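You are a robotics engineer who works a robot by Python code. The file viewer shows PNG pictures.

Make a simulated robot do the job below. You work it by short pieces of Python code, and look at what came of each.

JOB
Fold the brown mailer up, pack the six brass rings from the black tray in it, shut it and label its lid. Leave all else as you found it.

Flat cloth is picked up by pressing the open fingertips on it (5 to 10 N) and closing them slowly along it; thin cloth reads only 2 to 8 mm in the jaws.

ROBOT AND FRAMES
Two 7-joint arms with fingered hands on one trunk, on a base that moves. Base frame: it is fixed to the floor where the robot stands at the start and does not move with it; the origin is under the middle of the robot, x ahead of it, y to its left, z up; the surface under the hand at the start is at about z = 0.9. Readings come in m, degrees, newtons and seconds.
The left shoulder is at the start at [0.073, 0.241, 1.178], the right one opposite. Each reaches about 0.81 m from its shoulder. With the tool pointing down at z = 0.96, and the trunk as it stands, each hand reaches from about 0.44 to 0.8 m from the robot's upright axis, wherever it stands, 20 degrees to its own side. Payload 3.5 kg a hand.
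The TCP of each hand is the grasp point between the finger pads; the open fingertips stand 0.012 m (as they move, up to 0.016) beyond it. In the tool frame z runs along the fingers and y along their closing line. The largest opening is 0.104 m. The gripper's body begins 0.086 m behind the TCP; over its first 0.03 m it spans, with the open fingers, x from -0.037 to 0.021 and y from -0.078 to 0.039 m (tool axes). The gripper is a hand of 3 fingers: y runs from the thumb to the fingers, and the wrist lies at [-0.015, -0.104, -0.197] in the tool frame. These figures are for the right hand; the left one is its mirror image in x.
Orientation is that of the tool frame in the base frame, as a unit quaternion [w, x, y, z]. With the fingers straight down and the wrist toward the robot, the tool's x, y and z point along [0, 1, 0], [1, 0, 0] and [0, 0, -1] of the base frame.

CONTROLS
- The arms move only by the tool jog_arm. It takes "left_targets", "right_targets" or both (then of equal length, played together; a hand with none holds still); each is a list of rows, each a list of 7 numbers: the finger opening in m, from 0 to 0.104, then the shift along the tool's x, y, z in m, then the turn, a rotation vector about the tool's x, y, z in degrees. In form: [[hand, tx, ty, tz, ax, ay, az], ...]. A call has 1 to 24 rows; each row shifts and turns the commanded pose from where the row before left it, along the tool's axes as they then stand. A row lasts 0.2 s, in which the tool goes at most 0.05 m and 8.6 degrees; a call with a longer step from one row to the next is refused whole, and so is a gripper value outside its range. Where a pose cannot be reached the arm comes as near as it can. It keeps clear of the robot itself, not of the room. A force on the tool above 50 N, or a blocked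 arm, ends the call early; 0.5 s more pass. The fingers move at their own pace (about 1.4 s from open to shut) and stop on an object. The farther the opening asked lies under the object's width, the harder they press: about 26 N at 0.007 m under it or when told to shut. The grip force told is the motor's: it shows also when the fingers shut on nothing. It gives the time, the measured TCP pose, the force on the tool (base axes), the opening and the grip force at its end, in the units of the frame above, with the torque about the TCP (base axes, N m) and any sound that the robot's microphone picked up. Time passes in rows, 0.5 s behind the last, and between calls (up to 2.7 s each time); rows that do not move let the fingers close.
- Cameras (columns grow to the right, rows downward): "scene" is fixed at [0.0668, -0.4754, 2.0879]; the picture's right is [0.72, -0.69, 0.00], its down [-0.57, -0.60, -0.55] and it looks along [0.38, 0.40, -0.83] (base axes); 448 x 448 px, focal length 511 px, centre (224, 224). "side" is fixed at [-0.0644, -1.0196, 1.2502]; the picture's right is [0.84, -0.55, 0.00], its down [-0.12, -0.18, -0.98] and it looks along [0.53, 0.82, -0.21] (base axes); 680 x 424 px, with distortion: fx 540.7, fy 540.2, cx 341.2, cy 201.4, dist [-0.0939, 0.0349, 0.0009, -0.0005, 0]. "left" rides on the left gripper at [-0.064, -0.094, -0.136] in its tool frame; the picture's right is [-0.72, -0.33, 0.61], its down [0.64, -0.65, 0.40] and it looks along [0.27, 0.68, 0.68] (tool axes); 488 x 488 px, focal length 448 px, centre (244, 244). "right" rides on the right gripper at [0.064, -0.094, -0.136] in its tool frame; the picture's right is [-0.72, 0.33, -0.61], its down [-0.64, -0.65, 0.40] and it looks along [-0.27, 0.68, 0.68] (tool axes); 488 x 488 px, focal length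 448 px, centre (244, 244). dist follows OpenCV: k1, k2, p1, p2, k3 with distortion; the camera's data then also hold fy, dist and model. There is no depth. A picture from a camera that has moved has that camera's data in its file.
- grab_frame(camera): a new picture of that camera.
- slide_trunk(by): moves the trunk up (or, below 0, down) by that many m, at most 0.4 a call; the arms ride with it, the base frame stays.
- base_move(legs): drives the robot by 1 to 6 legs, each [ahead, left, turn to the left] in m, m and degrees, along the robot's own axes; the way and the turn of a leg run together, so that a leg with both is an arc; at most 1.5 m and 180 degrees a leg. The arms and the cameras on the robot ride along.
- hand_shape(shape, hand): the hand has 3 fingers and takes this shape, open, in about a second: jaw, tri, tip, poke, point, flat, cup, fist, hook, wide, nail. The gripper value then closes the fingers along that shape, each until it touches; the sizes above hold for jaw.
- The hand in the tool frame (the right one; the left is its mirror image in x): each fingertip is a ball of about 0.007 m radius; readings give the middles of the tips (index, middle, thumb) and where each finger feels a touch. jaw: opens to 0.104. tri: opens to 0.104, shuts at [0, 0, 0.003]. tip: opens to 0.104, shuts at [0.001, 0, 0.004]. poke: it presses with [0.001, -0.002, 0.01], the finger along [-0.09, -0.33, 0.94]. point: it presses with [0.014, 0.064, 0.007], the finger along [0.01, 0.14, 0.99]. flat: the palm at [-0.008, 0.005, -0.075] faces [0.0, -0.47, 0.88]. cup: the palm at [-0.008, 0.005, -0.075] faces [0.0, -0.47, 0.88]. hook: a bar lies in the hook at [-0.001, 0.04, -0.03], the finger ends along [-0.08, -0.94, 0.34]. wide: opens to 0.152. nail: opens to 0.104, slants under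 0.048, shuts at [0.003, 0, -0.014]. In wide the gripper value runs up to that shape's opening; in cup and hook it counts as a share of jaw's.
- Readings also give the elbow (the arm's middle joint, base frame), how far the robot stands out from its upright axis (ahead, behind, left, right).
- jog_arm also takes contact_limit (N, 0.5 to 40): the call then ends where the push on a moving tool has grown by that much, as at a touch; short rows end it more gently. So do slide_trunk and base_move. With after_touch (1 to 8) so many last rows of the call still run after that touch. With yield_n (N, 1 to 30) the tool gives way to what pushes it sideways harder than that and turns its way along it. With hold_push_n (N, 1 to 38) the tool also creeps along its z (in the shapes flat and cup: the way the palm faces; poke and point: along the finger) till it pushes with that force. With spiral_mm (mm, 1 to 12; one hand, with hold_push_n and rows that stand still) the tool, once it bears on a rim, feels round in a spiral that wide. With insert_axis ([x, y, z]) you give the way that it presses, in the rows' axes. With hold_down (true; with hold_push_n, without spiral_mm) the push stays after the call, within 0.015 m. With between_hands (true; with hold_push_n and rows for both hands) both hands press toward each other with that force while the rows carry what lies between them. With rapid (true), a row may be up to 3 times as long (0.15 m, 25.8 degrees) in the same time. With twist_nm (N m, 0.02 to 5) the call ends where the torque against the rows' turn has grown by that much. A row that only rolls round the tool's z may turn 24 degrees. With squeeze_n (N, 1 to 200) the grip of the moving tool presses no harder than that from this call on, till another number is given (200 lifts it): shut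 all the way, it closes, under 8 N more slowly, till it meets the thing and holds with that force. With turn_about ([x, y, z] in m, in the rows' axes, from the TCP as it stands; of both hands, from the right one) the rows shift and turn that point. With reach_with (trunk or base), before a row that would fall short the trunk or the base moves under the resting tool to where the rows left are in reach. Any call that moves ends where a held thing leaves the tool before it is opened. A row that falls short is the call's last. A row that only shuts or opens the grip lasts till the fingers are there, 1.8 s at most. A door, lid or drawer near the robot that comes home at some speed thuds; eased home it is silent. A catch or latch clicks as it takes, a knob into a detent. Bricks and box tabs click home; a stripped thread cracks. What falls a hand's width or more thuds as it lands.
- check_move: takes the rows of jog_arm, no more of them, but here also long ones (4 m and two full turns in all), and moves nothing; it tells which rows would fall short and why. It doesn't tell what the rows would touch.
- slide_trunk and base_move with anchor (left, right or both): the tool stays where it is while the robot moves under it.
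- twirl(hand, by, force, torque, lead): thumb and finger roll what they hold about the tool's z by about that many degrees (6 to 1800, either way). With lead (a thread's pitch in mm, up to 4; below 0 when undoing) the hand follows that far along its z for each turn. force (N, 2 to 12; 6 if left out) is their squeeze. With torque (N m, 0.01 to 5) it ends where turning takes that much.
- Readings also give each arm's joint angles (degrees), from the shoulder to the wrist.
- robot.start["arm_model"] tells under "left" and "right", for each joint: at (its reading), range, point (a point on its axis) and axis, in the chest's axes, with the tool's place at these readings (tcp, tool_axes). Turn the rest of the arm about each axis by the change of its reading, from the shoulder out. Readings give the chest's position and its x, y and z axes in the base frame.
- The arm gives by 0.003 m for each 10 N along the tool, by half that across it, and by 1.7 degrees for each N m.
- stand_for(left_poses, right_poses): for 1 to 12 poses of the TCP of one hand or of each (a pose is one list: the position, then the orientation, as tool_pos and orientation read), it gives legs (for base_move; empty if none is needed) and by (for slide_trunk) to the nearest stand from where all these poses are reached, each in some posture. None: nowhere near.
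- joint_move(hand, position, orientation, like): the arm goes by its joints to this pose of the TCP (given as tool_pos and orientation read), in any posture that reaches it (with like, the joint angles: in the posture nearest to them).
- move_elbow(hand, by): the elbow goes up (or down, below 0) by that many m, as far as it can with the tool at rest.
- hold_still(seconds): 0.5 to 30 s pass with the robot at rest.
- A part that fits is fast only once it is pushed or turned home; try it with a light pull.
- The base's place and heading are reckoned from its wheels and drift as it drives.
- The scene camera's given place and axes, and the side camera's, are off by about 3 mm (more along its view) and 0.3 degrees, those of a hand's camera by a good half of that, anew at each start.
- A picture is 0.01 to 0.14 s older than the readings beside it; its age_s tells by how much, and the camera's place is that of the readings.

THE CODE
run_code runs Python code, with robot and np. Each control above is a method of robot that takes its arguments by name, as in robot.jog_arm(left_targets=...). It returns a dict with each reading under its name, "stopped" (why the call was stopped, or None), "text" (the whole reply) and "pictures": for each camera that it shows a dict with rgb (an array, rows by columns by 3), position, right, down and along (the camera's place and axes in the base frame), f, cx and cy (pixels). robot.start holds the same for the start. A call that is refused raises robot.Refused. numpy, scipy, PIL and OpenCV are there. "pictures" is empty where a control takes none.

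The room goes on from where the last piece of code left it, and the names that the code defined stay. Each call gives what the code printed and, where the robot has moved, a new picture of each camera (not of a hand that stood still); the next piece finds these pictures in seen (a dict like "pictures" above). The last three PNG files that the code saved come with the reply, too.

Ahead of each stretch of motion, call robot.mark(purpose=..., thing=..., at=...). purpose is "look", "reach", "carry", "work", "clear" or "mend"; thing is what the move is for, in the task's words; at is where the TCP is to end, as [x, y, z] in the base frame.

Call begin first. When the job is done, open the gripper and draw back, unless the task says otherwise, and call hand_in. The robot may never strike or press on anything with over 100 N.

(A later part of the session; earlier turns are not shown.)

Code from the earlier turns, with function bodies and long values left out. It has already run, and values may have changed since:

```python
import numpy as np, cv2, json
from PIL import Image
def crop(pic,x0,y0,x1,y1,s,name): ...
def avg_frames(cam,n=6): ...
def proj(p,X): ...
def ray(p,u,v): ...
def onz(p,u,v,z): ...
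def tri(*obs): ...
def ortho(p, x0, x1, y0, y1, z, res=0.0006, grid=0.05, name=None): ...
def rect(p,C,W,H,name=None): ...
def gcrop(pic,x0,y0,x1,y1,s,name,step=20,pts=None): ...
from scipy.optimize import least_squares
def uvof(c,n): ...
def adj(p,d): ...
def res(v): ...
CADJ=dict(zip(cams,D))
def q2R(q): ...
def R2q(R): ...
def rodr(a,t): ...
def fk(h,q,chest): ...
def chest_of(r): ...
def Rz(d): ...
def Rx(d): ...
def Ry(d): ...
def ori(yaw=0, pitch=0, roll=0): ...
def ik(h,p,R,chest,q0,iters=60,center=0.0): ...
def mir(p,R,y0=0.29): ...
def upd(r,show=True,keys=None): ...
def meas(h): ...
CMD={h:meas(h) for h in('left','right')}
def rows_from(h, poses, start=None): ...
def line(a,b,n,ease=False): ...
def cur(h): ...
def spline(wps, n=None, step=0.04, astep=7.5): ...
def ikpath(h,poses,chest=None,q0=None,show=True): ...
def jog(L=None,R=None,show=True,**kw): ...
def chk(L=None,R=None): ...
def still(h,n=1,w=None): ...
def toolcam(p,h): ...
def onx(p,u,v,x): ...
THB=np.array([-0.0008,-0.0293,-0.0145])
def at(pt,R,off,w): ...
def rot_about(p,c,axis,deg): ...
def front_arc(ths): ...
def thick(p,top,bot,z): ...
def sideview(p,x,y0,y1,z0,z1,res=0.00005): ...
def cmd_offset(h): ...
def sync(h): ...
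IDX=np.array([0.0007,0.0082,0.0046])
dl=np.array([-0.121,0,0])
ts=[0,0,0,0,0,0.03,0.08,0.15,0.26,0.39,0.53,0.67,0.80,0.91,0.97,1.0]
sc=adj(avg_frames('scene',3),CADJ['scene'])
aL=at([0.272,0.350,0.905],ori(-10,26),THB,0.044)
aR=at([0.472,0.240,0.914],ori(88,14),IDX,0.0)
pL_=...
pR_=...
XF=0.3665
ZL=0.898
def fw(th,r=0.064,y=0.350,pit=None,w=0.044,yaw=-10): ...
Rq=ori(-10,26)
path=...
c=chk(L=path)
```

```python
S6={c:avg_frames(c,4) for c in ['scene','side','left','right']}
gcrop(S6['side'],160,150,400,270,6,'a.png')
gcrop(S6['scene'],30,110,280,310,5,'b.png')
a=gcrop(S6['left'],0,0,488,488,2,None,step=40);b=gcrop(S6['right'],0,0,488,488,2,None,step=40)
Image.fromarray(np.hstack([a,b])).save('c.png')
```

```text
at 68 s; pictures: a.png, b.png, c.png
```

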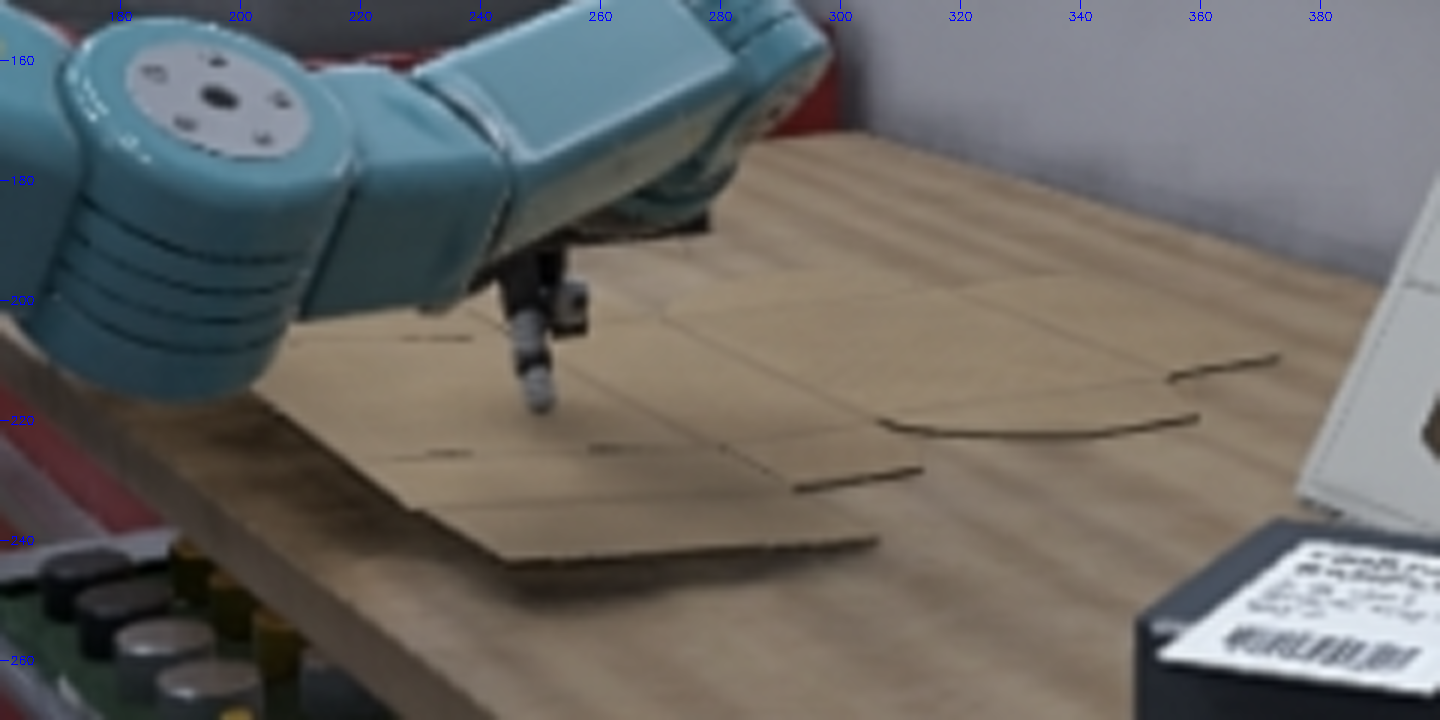

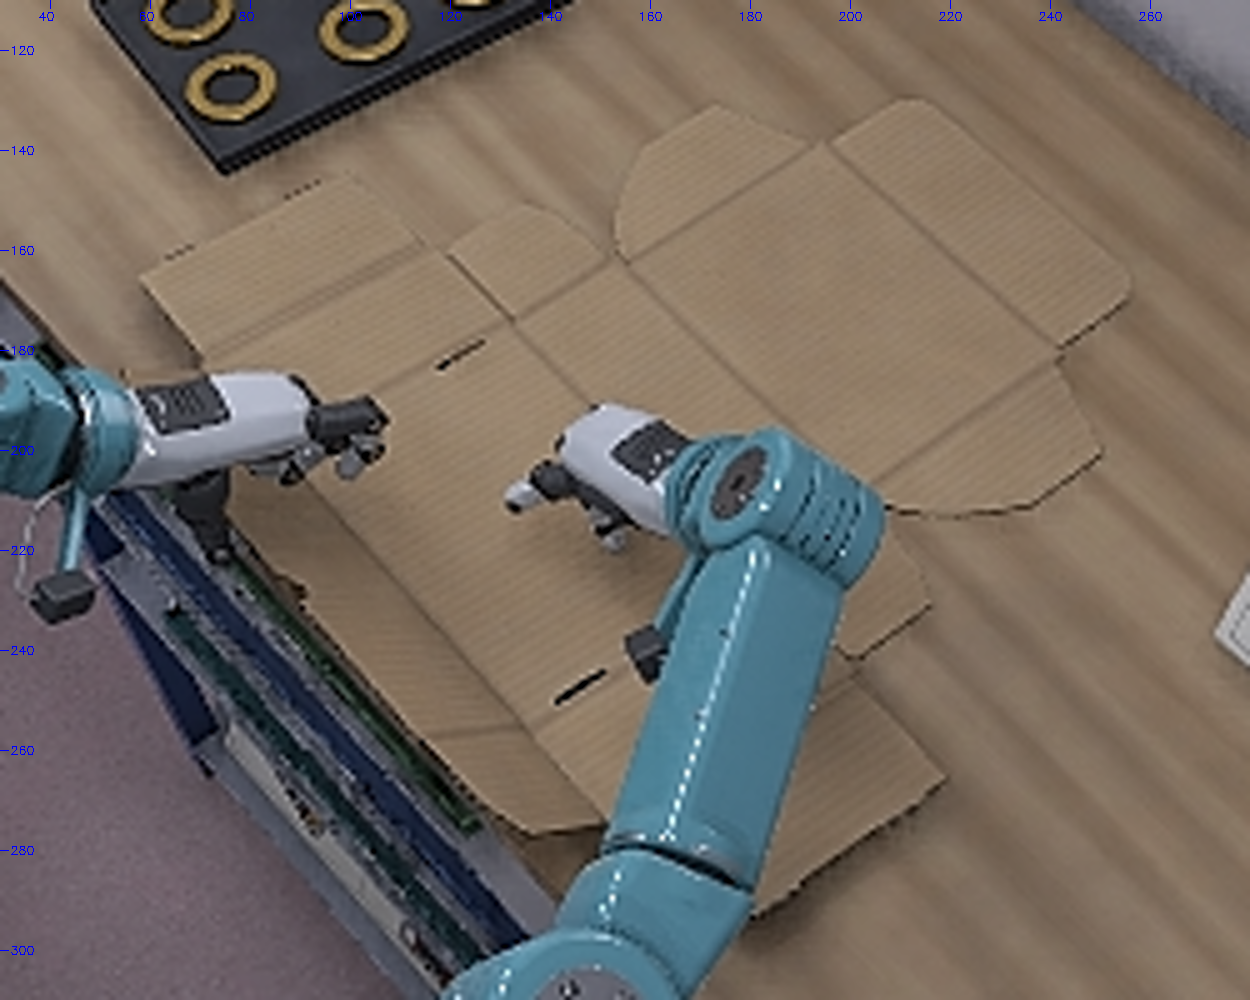

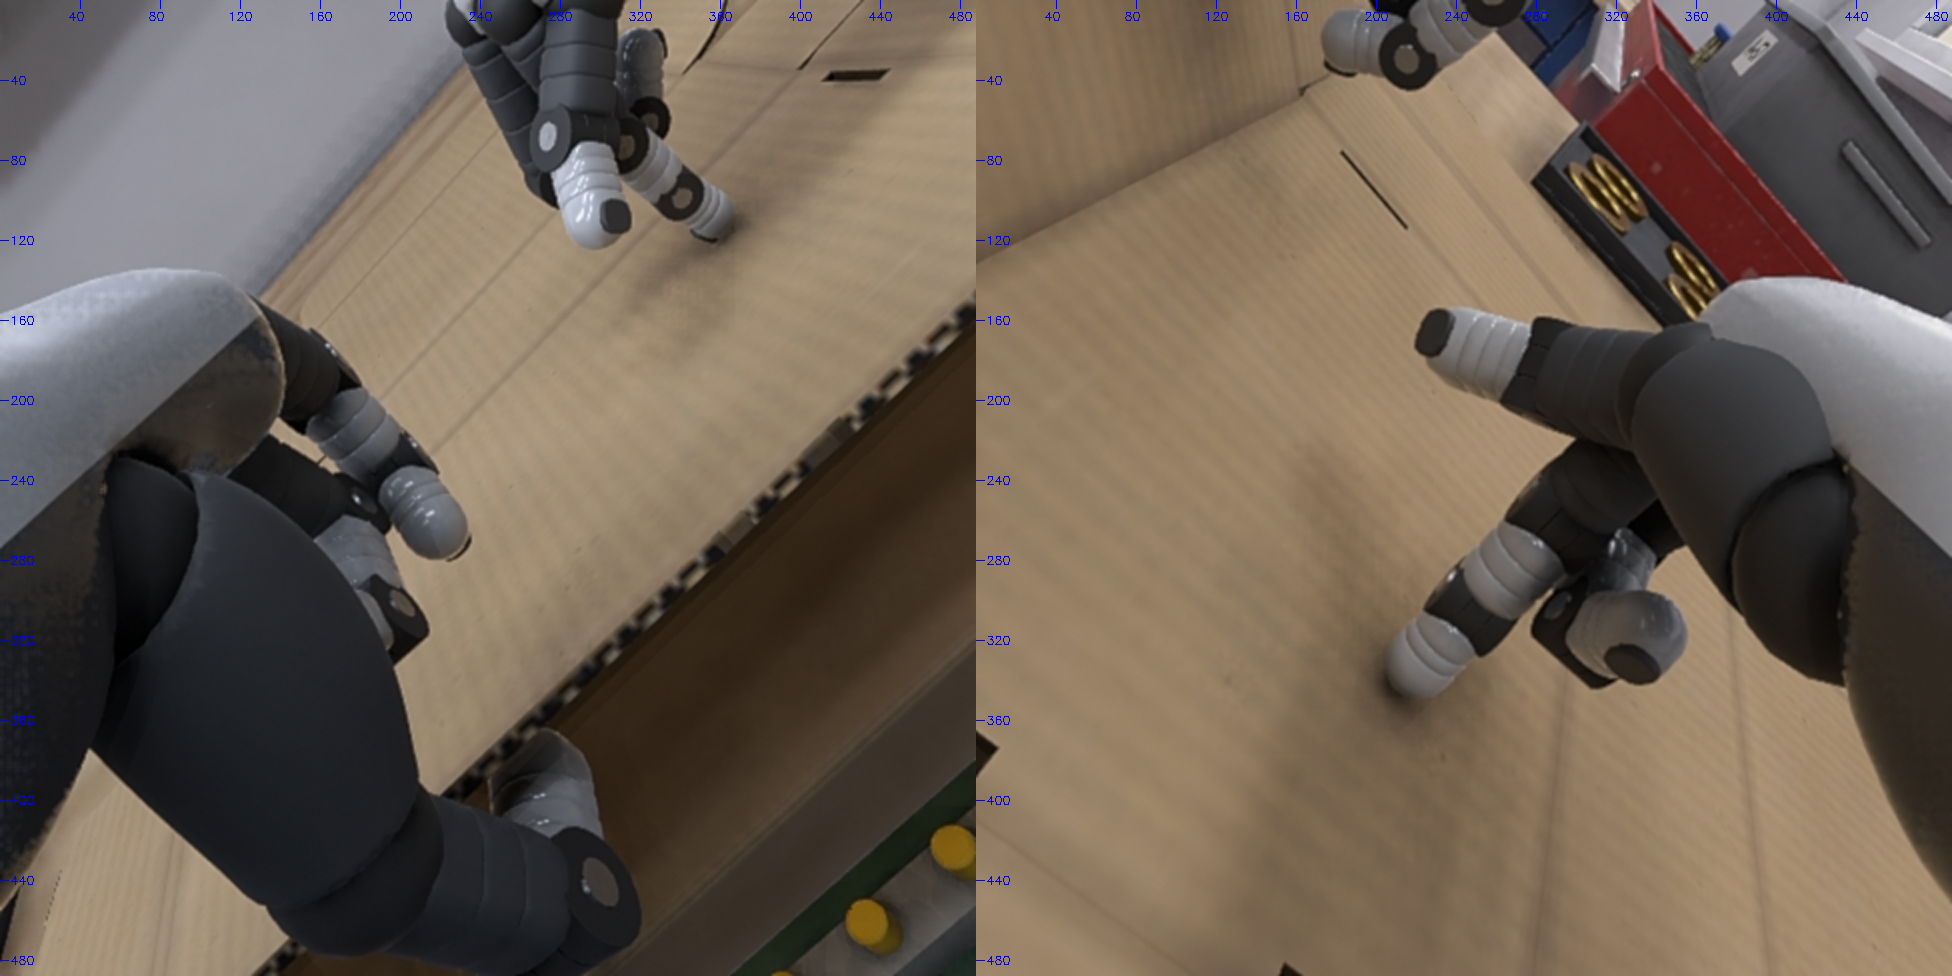

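```python
HU,HV=0.0795,0.1222; HF,HB,HL,HT=0.078,0.079,0.155,0.072; VE,VL=0.119,0.1125; HO,HS,HI=0.080,0.0065,0.077
EAR=[(0.002,0),(0.002,0.072),(0.005,0.075),(0.059,0.075),(0.071,0.05),(0.074,0)]
DUST=[(0.001,0),(0.004,0.014),(0.013,0.028),(0.034,0.047),(0.066,0.0685),(0.123,0.0685),(0.148,0)]
def T4(R=np.eye(3),t=(0,0,0)):
    T=np.eye(4);T[:3,:3]=R;T[:3,3]=t;return T
def hinge(pt,axis,deg):
    R=rodr(np.array(axis,float),np.radians(deg)); pt=np.array([pt[0],pt[1],-0.00125]); return T4(R,pt-R@pt)
B0=dict(x=0.4455,y=0.287,z=0.9,yaw=0,pit=0,rol=0,F=0,B=0,L=0,T=0,eFL=0,eFR=0,eBL=0,eBR=0,dL=0,dR=0,oL=0,oR=0,iL=0,iR=0)
def box_model(s):
    # flat-blank coordinates (u,v); each panel: (transform, polygon)
    G=T4(Rz(s['yaw'])@Ry(s['pit'])@Rx(s['rol']),(s['x'],s['y'],s['z'])); M={}
    M['floor']=(G,[(-HU,-HV),(-HU,HV),(HU,HV),(HU,-HV)])
    F=G@hinge((-HU,0),(0,1,0),s['F']); B=G@hinge((HU,0),(0,-1,0),s['B'])
    e=-HU-HF
    M['F']=(F,[(-HU,-VE),(e,-VE),(e,-0.011),(e+0.008,-0.008),(e+0.011,0),(e+0.008,0.008),(e,0.011),(e,VE),(-HU,VE)])
    h=HU+HB; M['B']=(B,[(HU,-VE),(h,-VE),(h,VE),(HU,VE)])
    L=B@hinge((h,0),(0,-1,0),s['L']); M['L']=(L,[(h,-VL),(h+HL,-VL),(h+HL,VL),(h,VL)])
    t=h+HL; M['T']=(L@hinge((t,0),(0,-1,0),s['T']),[(t,-0.109),(t+0.055,-0.109),(t+0.067,-0.104),(t+HT,-0.092),(t+HT,0.092),(t+0.067,0.104),(t+0.055,0.109),(t,0.109)])
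    for n,g in(('L',1),('R',-1)):
        M['eF'+n]=(F@hinge((0,g*VE),(g,0,0),s['eF'+n]),[(-HU-a,g*(VE+b)) for a,b in EAR])
        M['eB'+n]=(B@hinge((0,g*VE),(g,0,0),s['eB'+n]),[(HU+a,g*(VE+b)) for a,b in EAR])
        M['d'+n]=(L@hinge((0,g*VL),(g,0,0),s['d'+n]),[(h+a,g*(VL+b)) for a,b in DUST])
        O=G@hinge((0,g*HV),(g,0,0),s['o'+n]); v1=HV+HO; v2=v1+HS; v3=v2+HI
        M['o'+n]=(O,[(-0.081,g*HV),(-0.081,g*v1),(0.081,g*v1),(0.081,g*HV)])
        S=O@hinge((0,g*v1),(g,0,0),s['i'+n]/2); M['s'+n]=(S,[(-0.0765,g*v1),(-0.0765,g*v2),(0.0765,g*v2),(0.0765,g*v1)])
        I=S@hinge((0,g*v2),(g,0,0),s['i'+n]/2); M['i'+n]=(I,[(-0.0765,g*v2),(-0.074,g*v3),(0.074,g*v3),(0.0765,g*v2)])
        for k,a in(('f',-1),('b',1)): M['slot'+n+k]=(G,[(a*0.025,g*0.1138),(a*0.058,g*0.1138),(a*0.058,g*0.1182),(a*0.025,g*0.1182)])
    return M
def bpt(s,panel,u,v,n=0.0):
    return (box_model(s)[panel][0]@np.array([u,v,n,1]))[:3]
def polys(s):
    return {k:(np.c_[np.array(P_),np.zeros(len(P_)),np.ones(len(P_))]@T.T)[:,:3] for k,(T,P_) in box_model(s).items()}
def overlay(p,s,box=None,sc_=2,name=None,col=(255,0,0),extra=None):
    H,W=p['rgb'].shape[:2]; x0,y0,x1,y1=box or (0,0,W,H)
    im=gcrop(p,x0,y0,x1,y1,sc_,None,step=20 if sc_>=3 else 40)
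    for k,X in polys(s).items():
        X=np.vstack([X,X[:1]])
        for a,b in zip(X[:-1],X[1:]):
            Q=a+(b-a)*np.linspace(0,1,max(2,int(np.linalg.norm(b-a)/0.004)))[:,None]
            Q=Q[(Q-p['position'])@p['along']>0.02]
            for u,v in (proj(p,Q)-[x0,y0])*sc_:
                if 0<=u<im.shape[1] and 0<=v<im.shape[0]: cv2.circle(im,(int(u),int(v)),1,col,-1)
    if name: Image.fromarray(im).save(name)
    return im
def fit(s,free,obs,prior=None):
    # obs: (pic, panel, u, v, px, py)
    def f(x):
        t=dict(s); t.update(zip(free,x)); M=box_model(t); r=[]
        for p,k,u,v,a,b in obs: r+=list(proj(p,(M[k][0]@np.array([u,v,0,1]))[:3])-[a,b])
        for k,(m,sg) in (prior or {}).items(): r.append((t[k]-m)/sg)
        return np.array(r)
    so=least_squares(f,[s[k] for k in free],x_scale=[0.001 if k in'xyz' else 0.5 for k in free],loss='soft_l1'); t=dict(s); t.update(zip(free,[float(v) for v in so.x]))
    print({k:round(t[k],4) for k in free},'res',np.round(so.fun,1)); return t
sc=adj(S6['scene'],CADJ['scene']); sd=adj(S6['side'],CADJ['side'])
P5=lambda x,y:(30+x/5,110+y/5); P6=lambda x,y:(160+x/6,150+y/6)
v3=HV+HO+HS+HI
obs=[(sc,'floor',HU,HV,*P5(514,320)),(sc,'floor',-HU,-HV,*P5(527,729)),(sc,'iL',-0.074,v3,*P5(140,276)),(sc,'iR',0.074,-v3,*P5(946,777)),
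(sc,'F',-HU-HF,-VE,*P5(431,738)),(sc,'L',HU+HB,VL,*P5(628,262)),(sc,'L',HU+HB+HL,VL,*P5(820,145)),(sc,'L',HU+HB+HL,-VL,*P5(1057,360)),(sc,'eFR',-HU-0.059,-VE-0.075,*P5(530,833)),
(sd,'iR',0.074,-v3,*P6(878,539)),(sd,'iR',-0.074,-v3,*P6(503,561)),(sd,'floor',HU,-HV,*P6(724,448)),(sd,'L',HU+HB,-VL,*P6(879,421)),(sd,'oR',-0.081,-HV-HO,*P6(412,509))]
s=fit(B0,['x','y','z','yaw','pit','rol','F','B','L'],obs)
overlay(sc,s,(30,110,280,310),4,'a.png');overlay(S6['left'],s,None,2,'b.png');overlay(S6['right'],s,None,2,'c.png')
BS=s
```

```text
{'x': 0.4512, 'y': 0.288, 'z': 0.9066, 'yaw': -2.8291, 'pit': 5.0793, 'rol': -0.5257, 'F': 36.6725, 'B': 4.4993, 'L': -1.2376} res [-0.7  0.2  0.1 -0.4 -0.3 -0.   0.5  0.3 -3.1 -0.4 -0.2  0.6  1.2  0.3  1.7 -0.3 -0.3 -0.4  0.8  0.1  0.9  0.5 -1.1 -0.3 -0.6 -0.3 -0.1  0.2]
at 68 s; pictures: a.png, b.png, c.png
```

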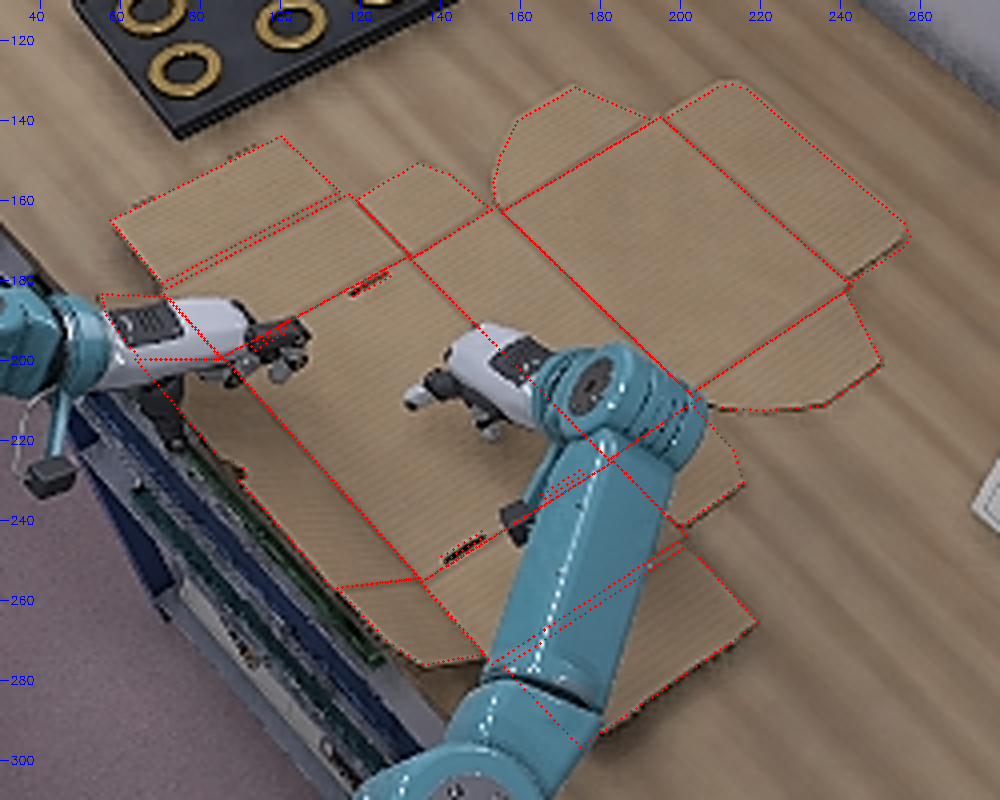

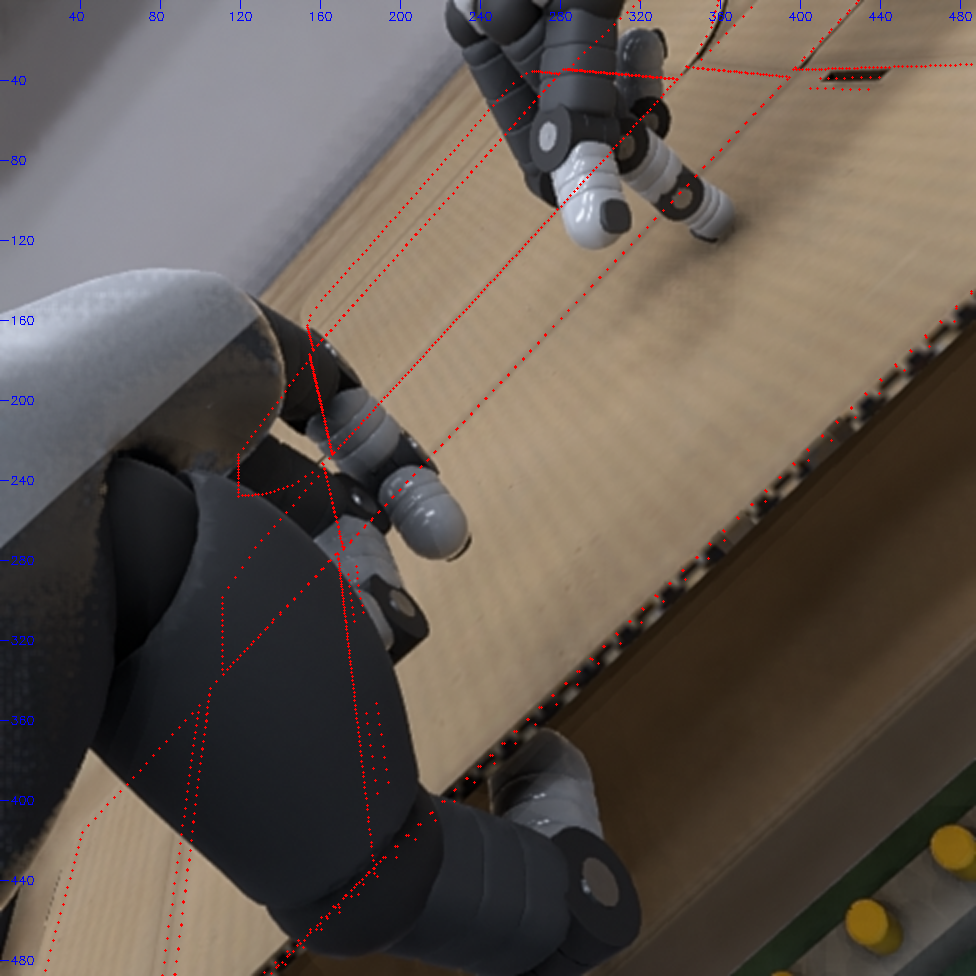

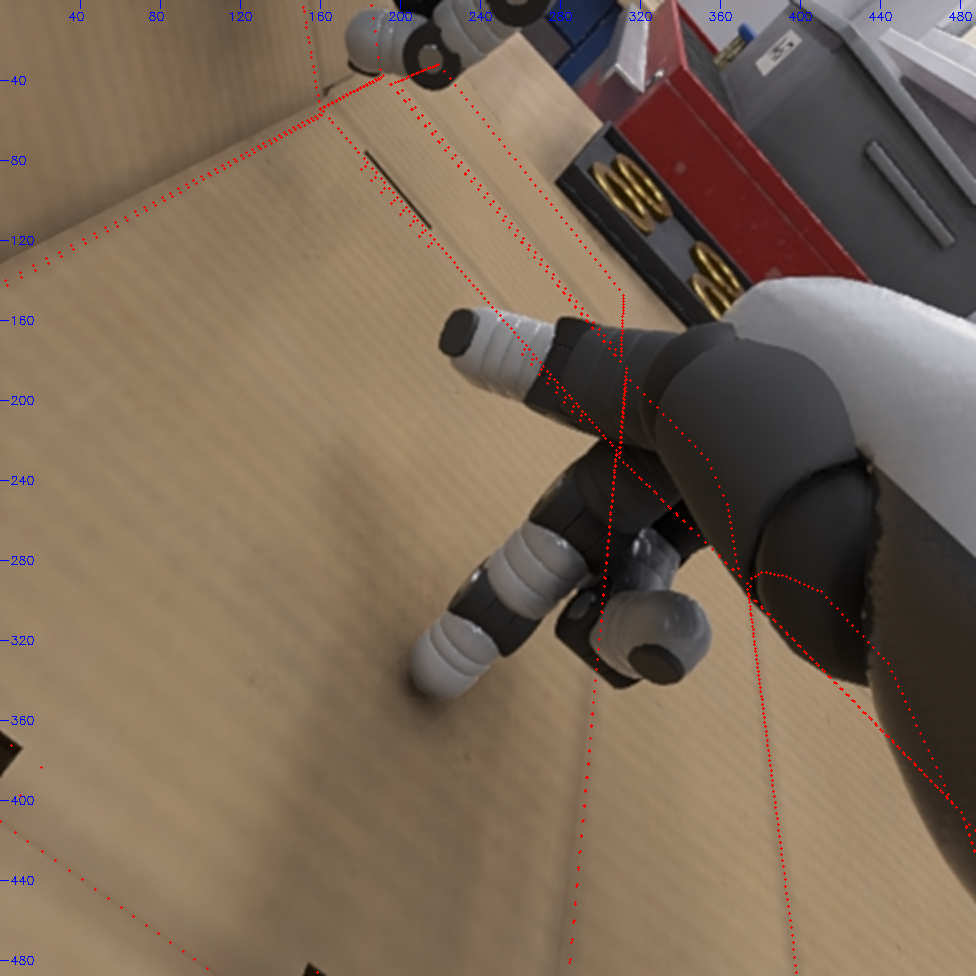

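```python
sync('right')
robot.mark(purpose='work',thing='brown mailer (hold its floor down)',at=[0.474,0.232,0.911])
r=jog(R=still('right',8),hold_push_n=22,hold_down=True)
S7={c:avg_frames(c,3) for c in ['scene','left','right']}
s=dict(BS,pit=0,rol=0,z=0.8995,F=56,B=0,L=0)
overlay(adj(S7['scene'],CADJ['scene']),s,(30,110,280,310),4,'a.png');overlay(S7['left'],s,None,2,'b.png');overlay(S7['right'],dict(s,z=0.902),None,2,'c.png')
```

```text
t 69.7 stopped None
  left [0.3577, 0.3461, 0.9418] F [-2.4, -0.6, -5.1] w 0.0443 0.0 q [78, 35, -86, 132, 22, -91, 84]
  right [0.4728, 0.2342, 0.9151] F [-0.1, 3.7, 20.5] w 0.0 0.2 q [72, 20, -57, 60, 102, -69, -63]
  extra {'left_mean force': [-2.28, 1.23, -5.08], 'left_touch': [None, None, [-0.0008, -0.0235, -0.0173]], 'right_mean force': [1.85, 3.33, 18.93], 'right_still pressing with': 22, 'right_touch': [[0.006, -0.0025, 0.0092], None, None], "right joints allow a turn about the tool's z of": [190.0, -30.0]}
   right meas-cmd mm [0.7 2.7 3.7] deg [ 0.5 -0.   0.2] tips [[0.0032, -0.0035, 0.0011], [-0.0091, -0.0035, -0.0471], [0.0363, 0.0392, -0.0295]]
   (cmd reset to measured)
at 70 s; pictures: scene, right, side, a.png, b.png, c.png
```

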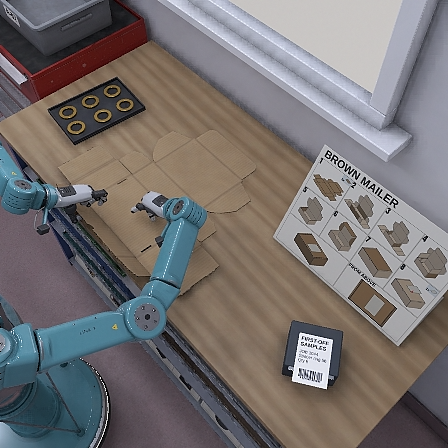

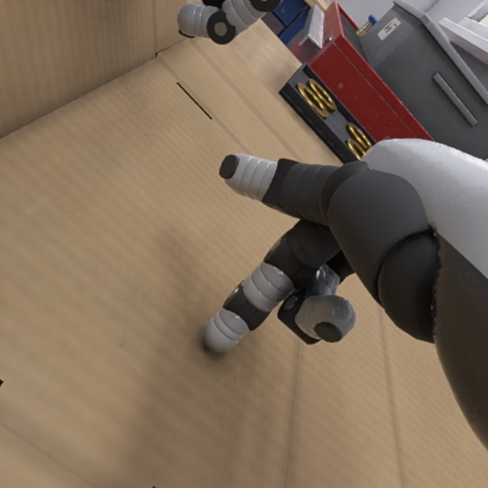

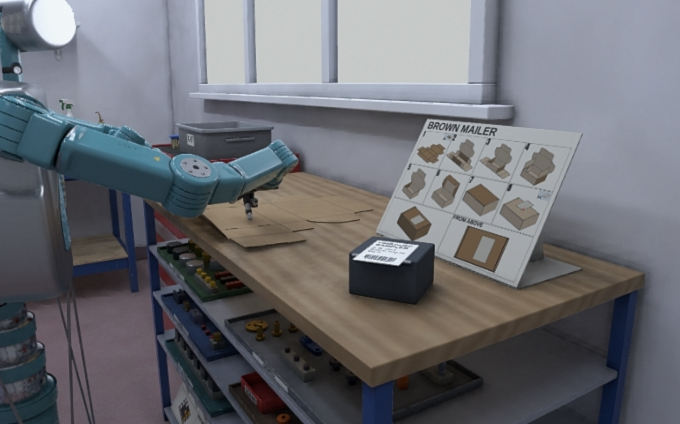

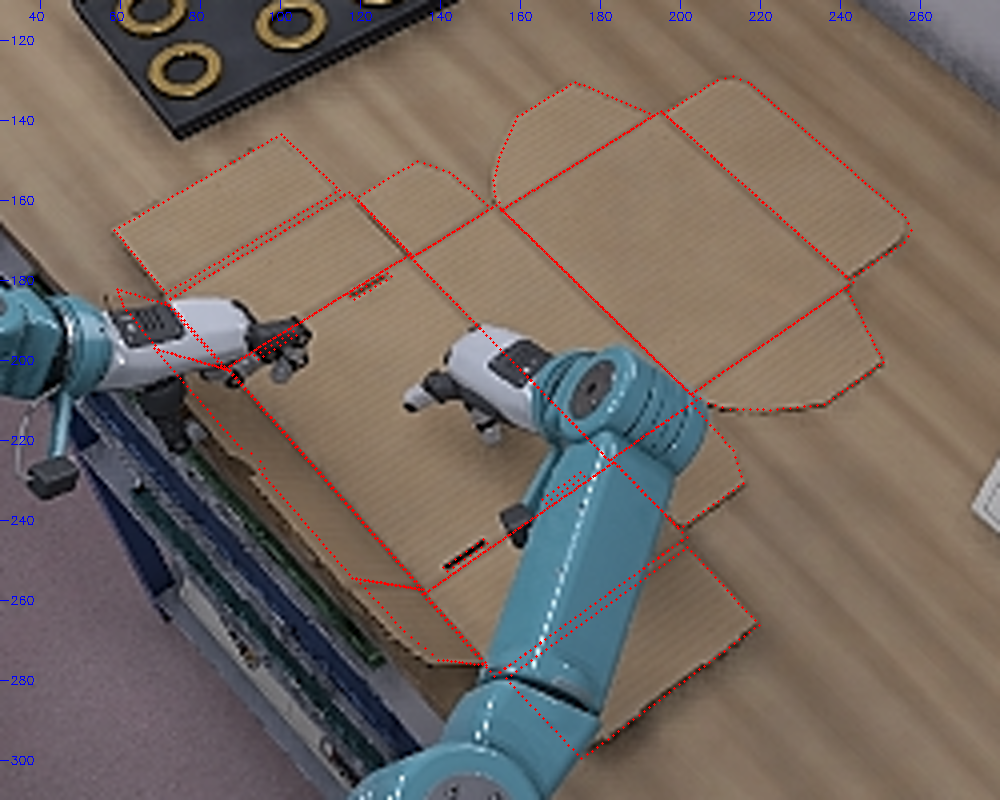

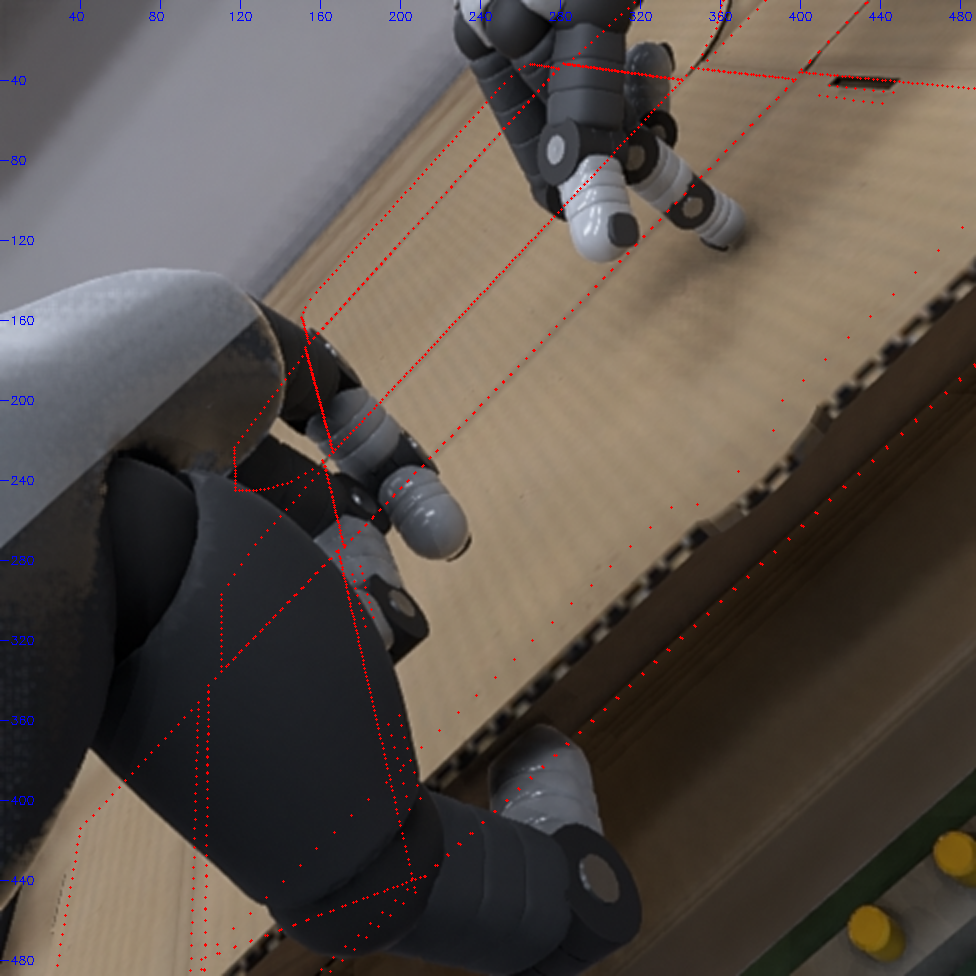

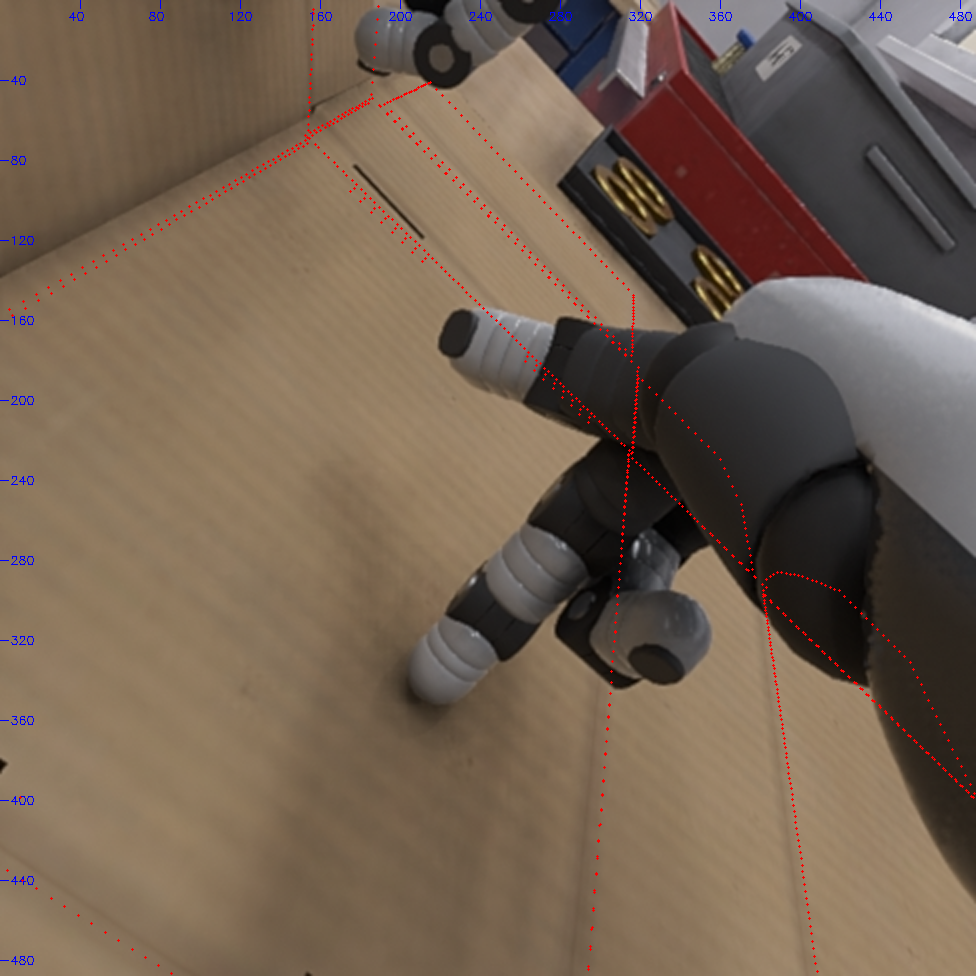

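```python
sync('left'); XF=0.3747
path=[fw(t,r=float(np.interp(t,[60,90],[0.065,0.062]))) for t in(64,71,79,87,95,103,110,115,118)]
c=chk(L=path)
robot.mark(purpose='work',thing='front wall of the brown mailer (fold up)',at=path[-1][0].tolist())
r=jog(L=path+path[-1:]*3)
S8={c:avg_frames(c,3) for c in ['scene','left','right']}
s=dict(BS,pit=0,rol=0,z=0.8995,F=118,B=0,L=0)
overlay(adj(S8['scene'],CADJ['scene']),s,(30,110,280,310),4,'a.png');overlay(S8['left'],s,None,2,'b.png');overlay(S8['right'],dict(s,z=0.902),None,2,'c.png')
```

```text
every row is in reach
t 72.8 stopped None
  left [0.4224, 0.3462, 0.9453] F [-3.8, -1.0, 0.6] w 0.0444 0.0 q [84, 30, -80, 110, 43, -83, 69]
  right [0.4743, 0.2334, 0.9129] F [1.9, 3.7, 21.4] w 0.0 0.0 q [72, 19, -57, 60, 102, -69, -64]
  extra {'left_mean force': [-4.12, -0.39, 0.7], 'left_touch': [None, None, [0.0014, -0.0252, -0.0074]], 'right_mean force': [1.73, 4.29, 20.8], 'right_still pressing with': 22, 'right_touch': [[0.0055, -0.0021, 0.0093], None, None], "left joints allow a turn about the tool's z of": [160.0, -140.0]}
   left meas-cmd mm [-2.5  0.6  1.6] deg [-0.1  0.5  0.2] tips [[-0.0011, 0.0289, -0.0143], [0.0097, -0.004, -0.0465], [-0.0009, -0.0307, -0.0148]]
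at 73 s; pictures: scene, left, side, a.png, b.png, c.png
```

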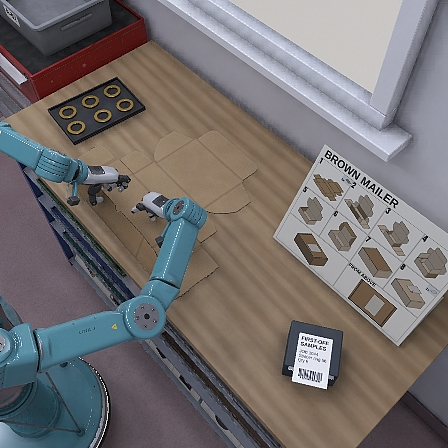

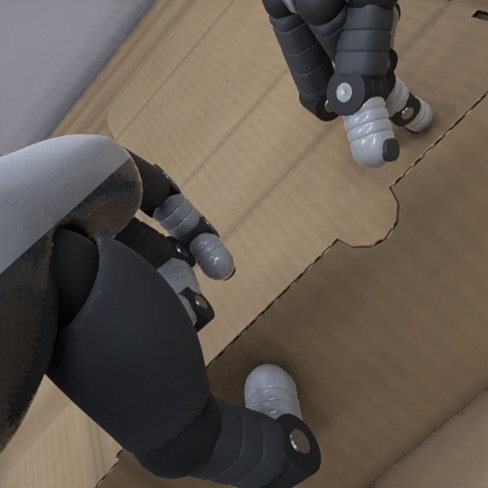

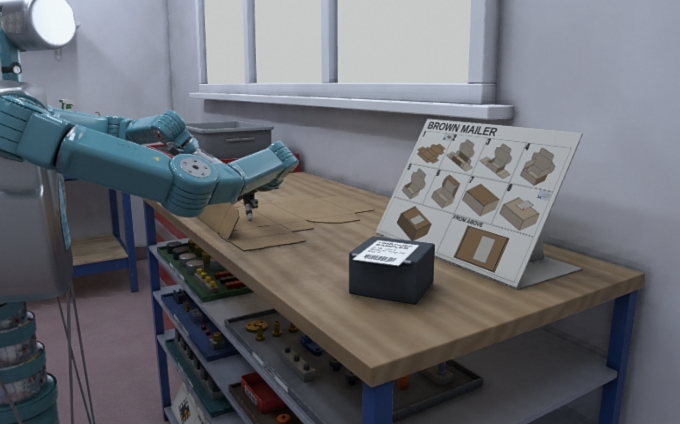

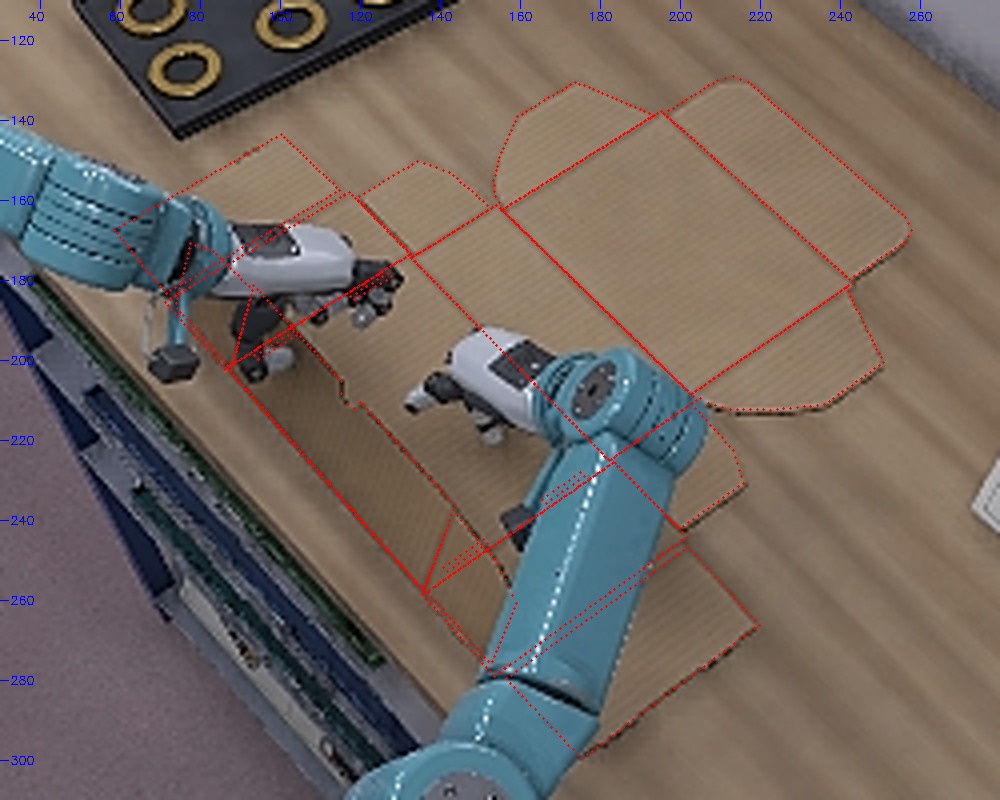

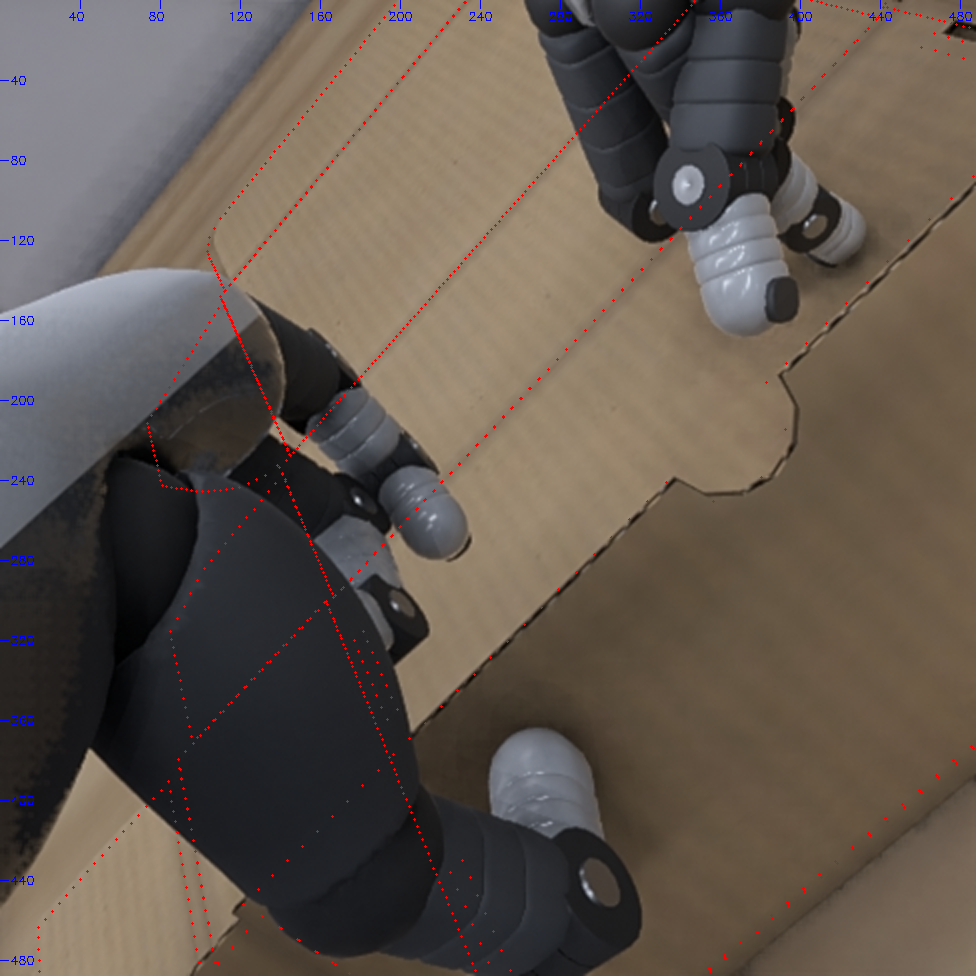

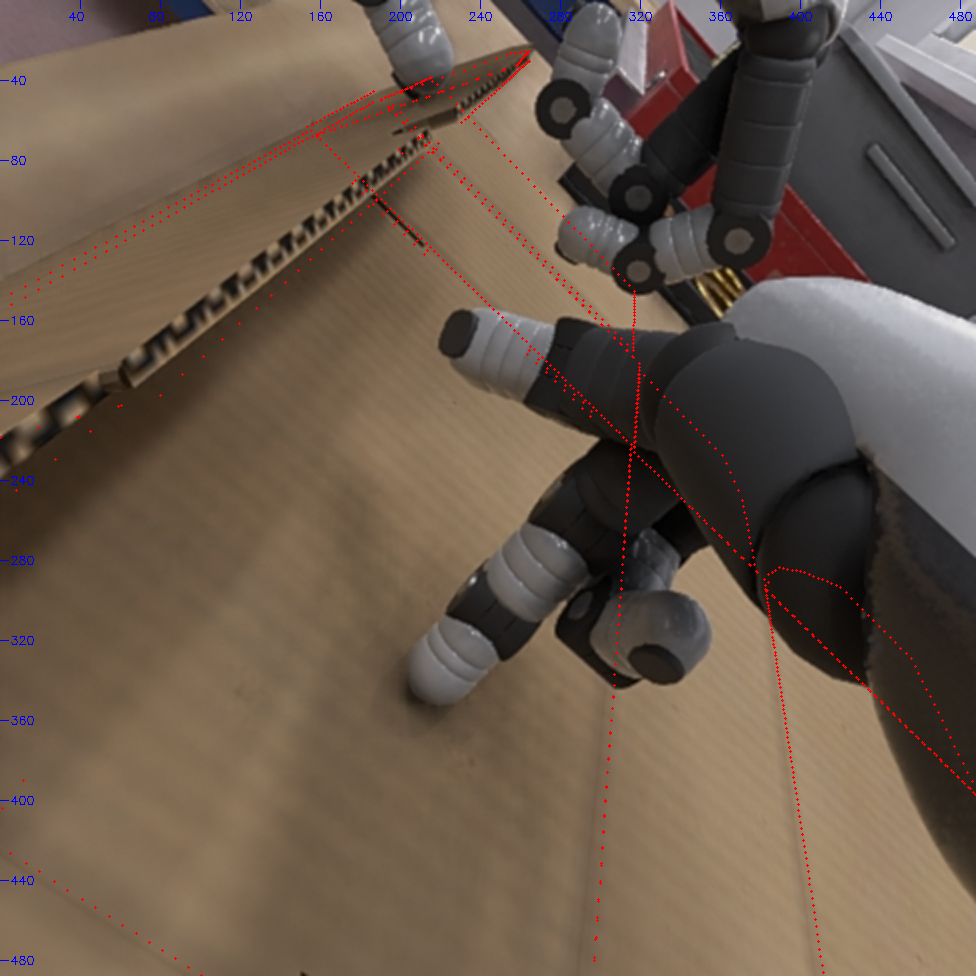

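```python
def edge_fit_angle(p,s,key,panel,a,b,px,lo,hi):
    # angle for which the panel edge a-b passes through the given pixels
    best=None
    for t in np.arange(lo,hi,0.25):
        q=dict(s);q[key]=t; A=proj(p,bpt(q,panel,*a[:2],*(a[2:] or [0])));B=proj(p,bpt(q,panel,*b[:2],*(b[2:] or [0]))); n=np.array([B[1]-A[1],A[0]-B[0]]);n/=np.linalg.norm(n)
        e=np.mean([abs((np.array(x)-A)@n) for x in px])
        if best is None or e<best[0]: best=(e,t)
    return best
BS=dict(BS,pit=0,rol=0,z=0.8995,F=116,B=0,L=0)
print('held at',edge_fit_angle(S8['left'],BS,'F','F',(-HU-HF,-0.05,-0.0012),(-HU-HF,0.05,-0.0012),[(337,239),(390,187),(240,335)],60,140))
path=[fw(t,r=0.062,pit=2) for t in(112,104,96,89,84)]
robot.mark(purpose='work',thing='front wall of the brown mailer (ease off)',at=path[-1][0].tolist())
r=jog(L=path+path[-1:]*3)
S9={c:avg_frames(c,3) for c in ['scene','left','right']}
s=dict(BS,F=90)
overlay(S9['left'],s,None,2,'b.png');overlay(S9['right'],dict(s,z=0.902),None,2,'c.png')
```

```text
held at (np.float64(0.3707669335715491), np.float64(118.25))
t 75.7 stopped None
  left [0.3871, 0.345, 0.9458] F [-0.2, -0.1, 0.4] w 0.0447 0.1 q [82, 32, -80, 119, 42, -87, 74]
  right [0.4743, 0.2336, 0.9128] F [2.5, 4.2, 22.5] w 0.0 0.0 q [72, 19, -57, 60, 102, -69, -64]
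  extra {'left_mean force': [-0.41, 0.1, -0.09], 'left_touch': [None, None, [-0.0005, -0.0231, -0.0145]], 'right_mean force': [2.89, 4.12, 22.39], 'right_still pressing with': 22, 'right_touch': [[0.0053, -0.0017, 0.0087], None, None], "left joints allow a turn about the tool's z of": [220.0, -110.0]}
   left meas-cmd mm [-1.1 -0.6  0.6] deg [0.1 0.7 0.3] tips [[-0.0011, 0.0289, -0.0143], [0.0097, -0.004, -0.0465], [-0.0009, -0.0307, -0.0148]]
at 76 s; pictures: scene, left, side, b.png, c.png
```

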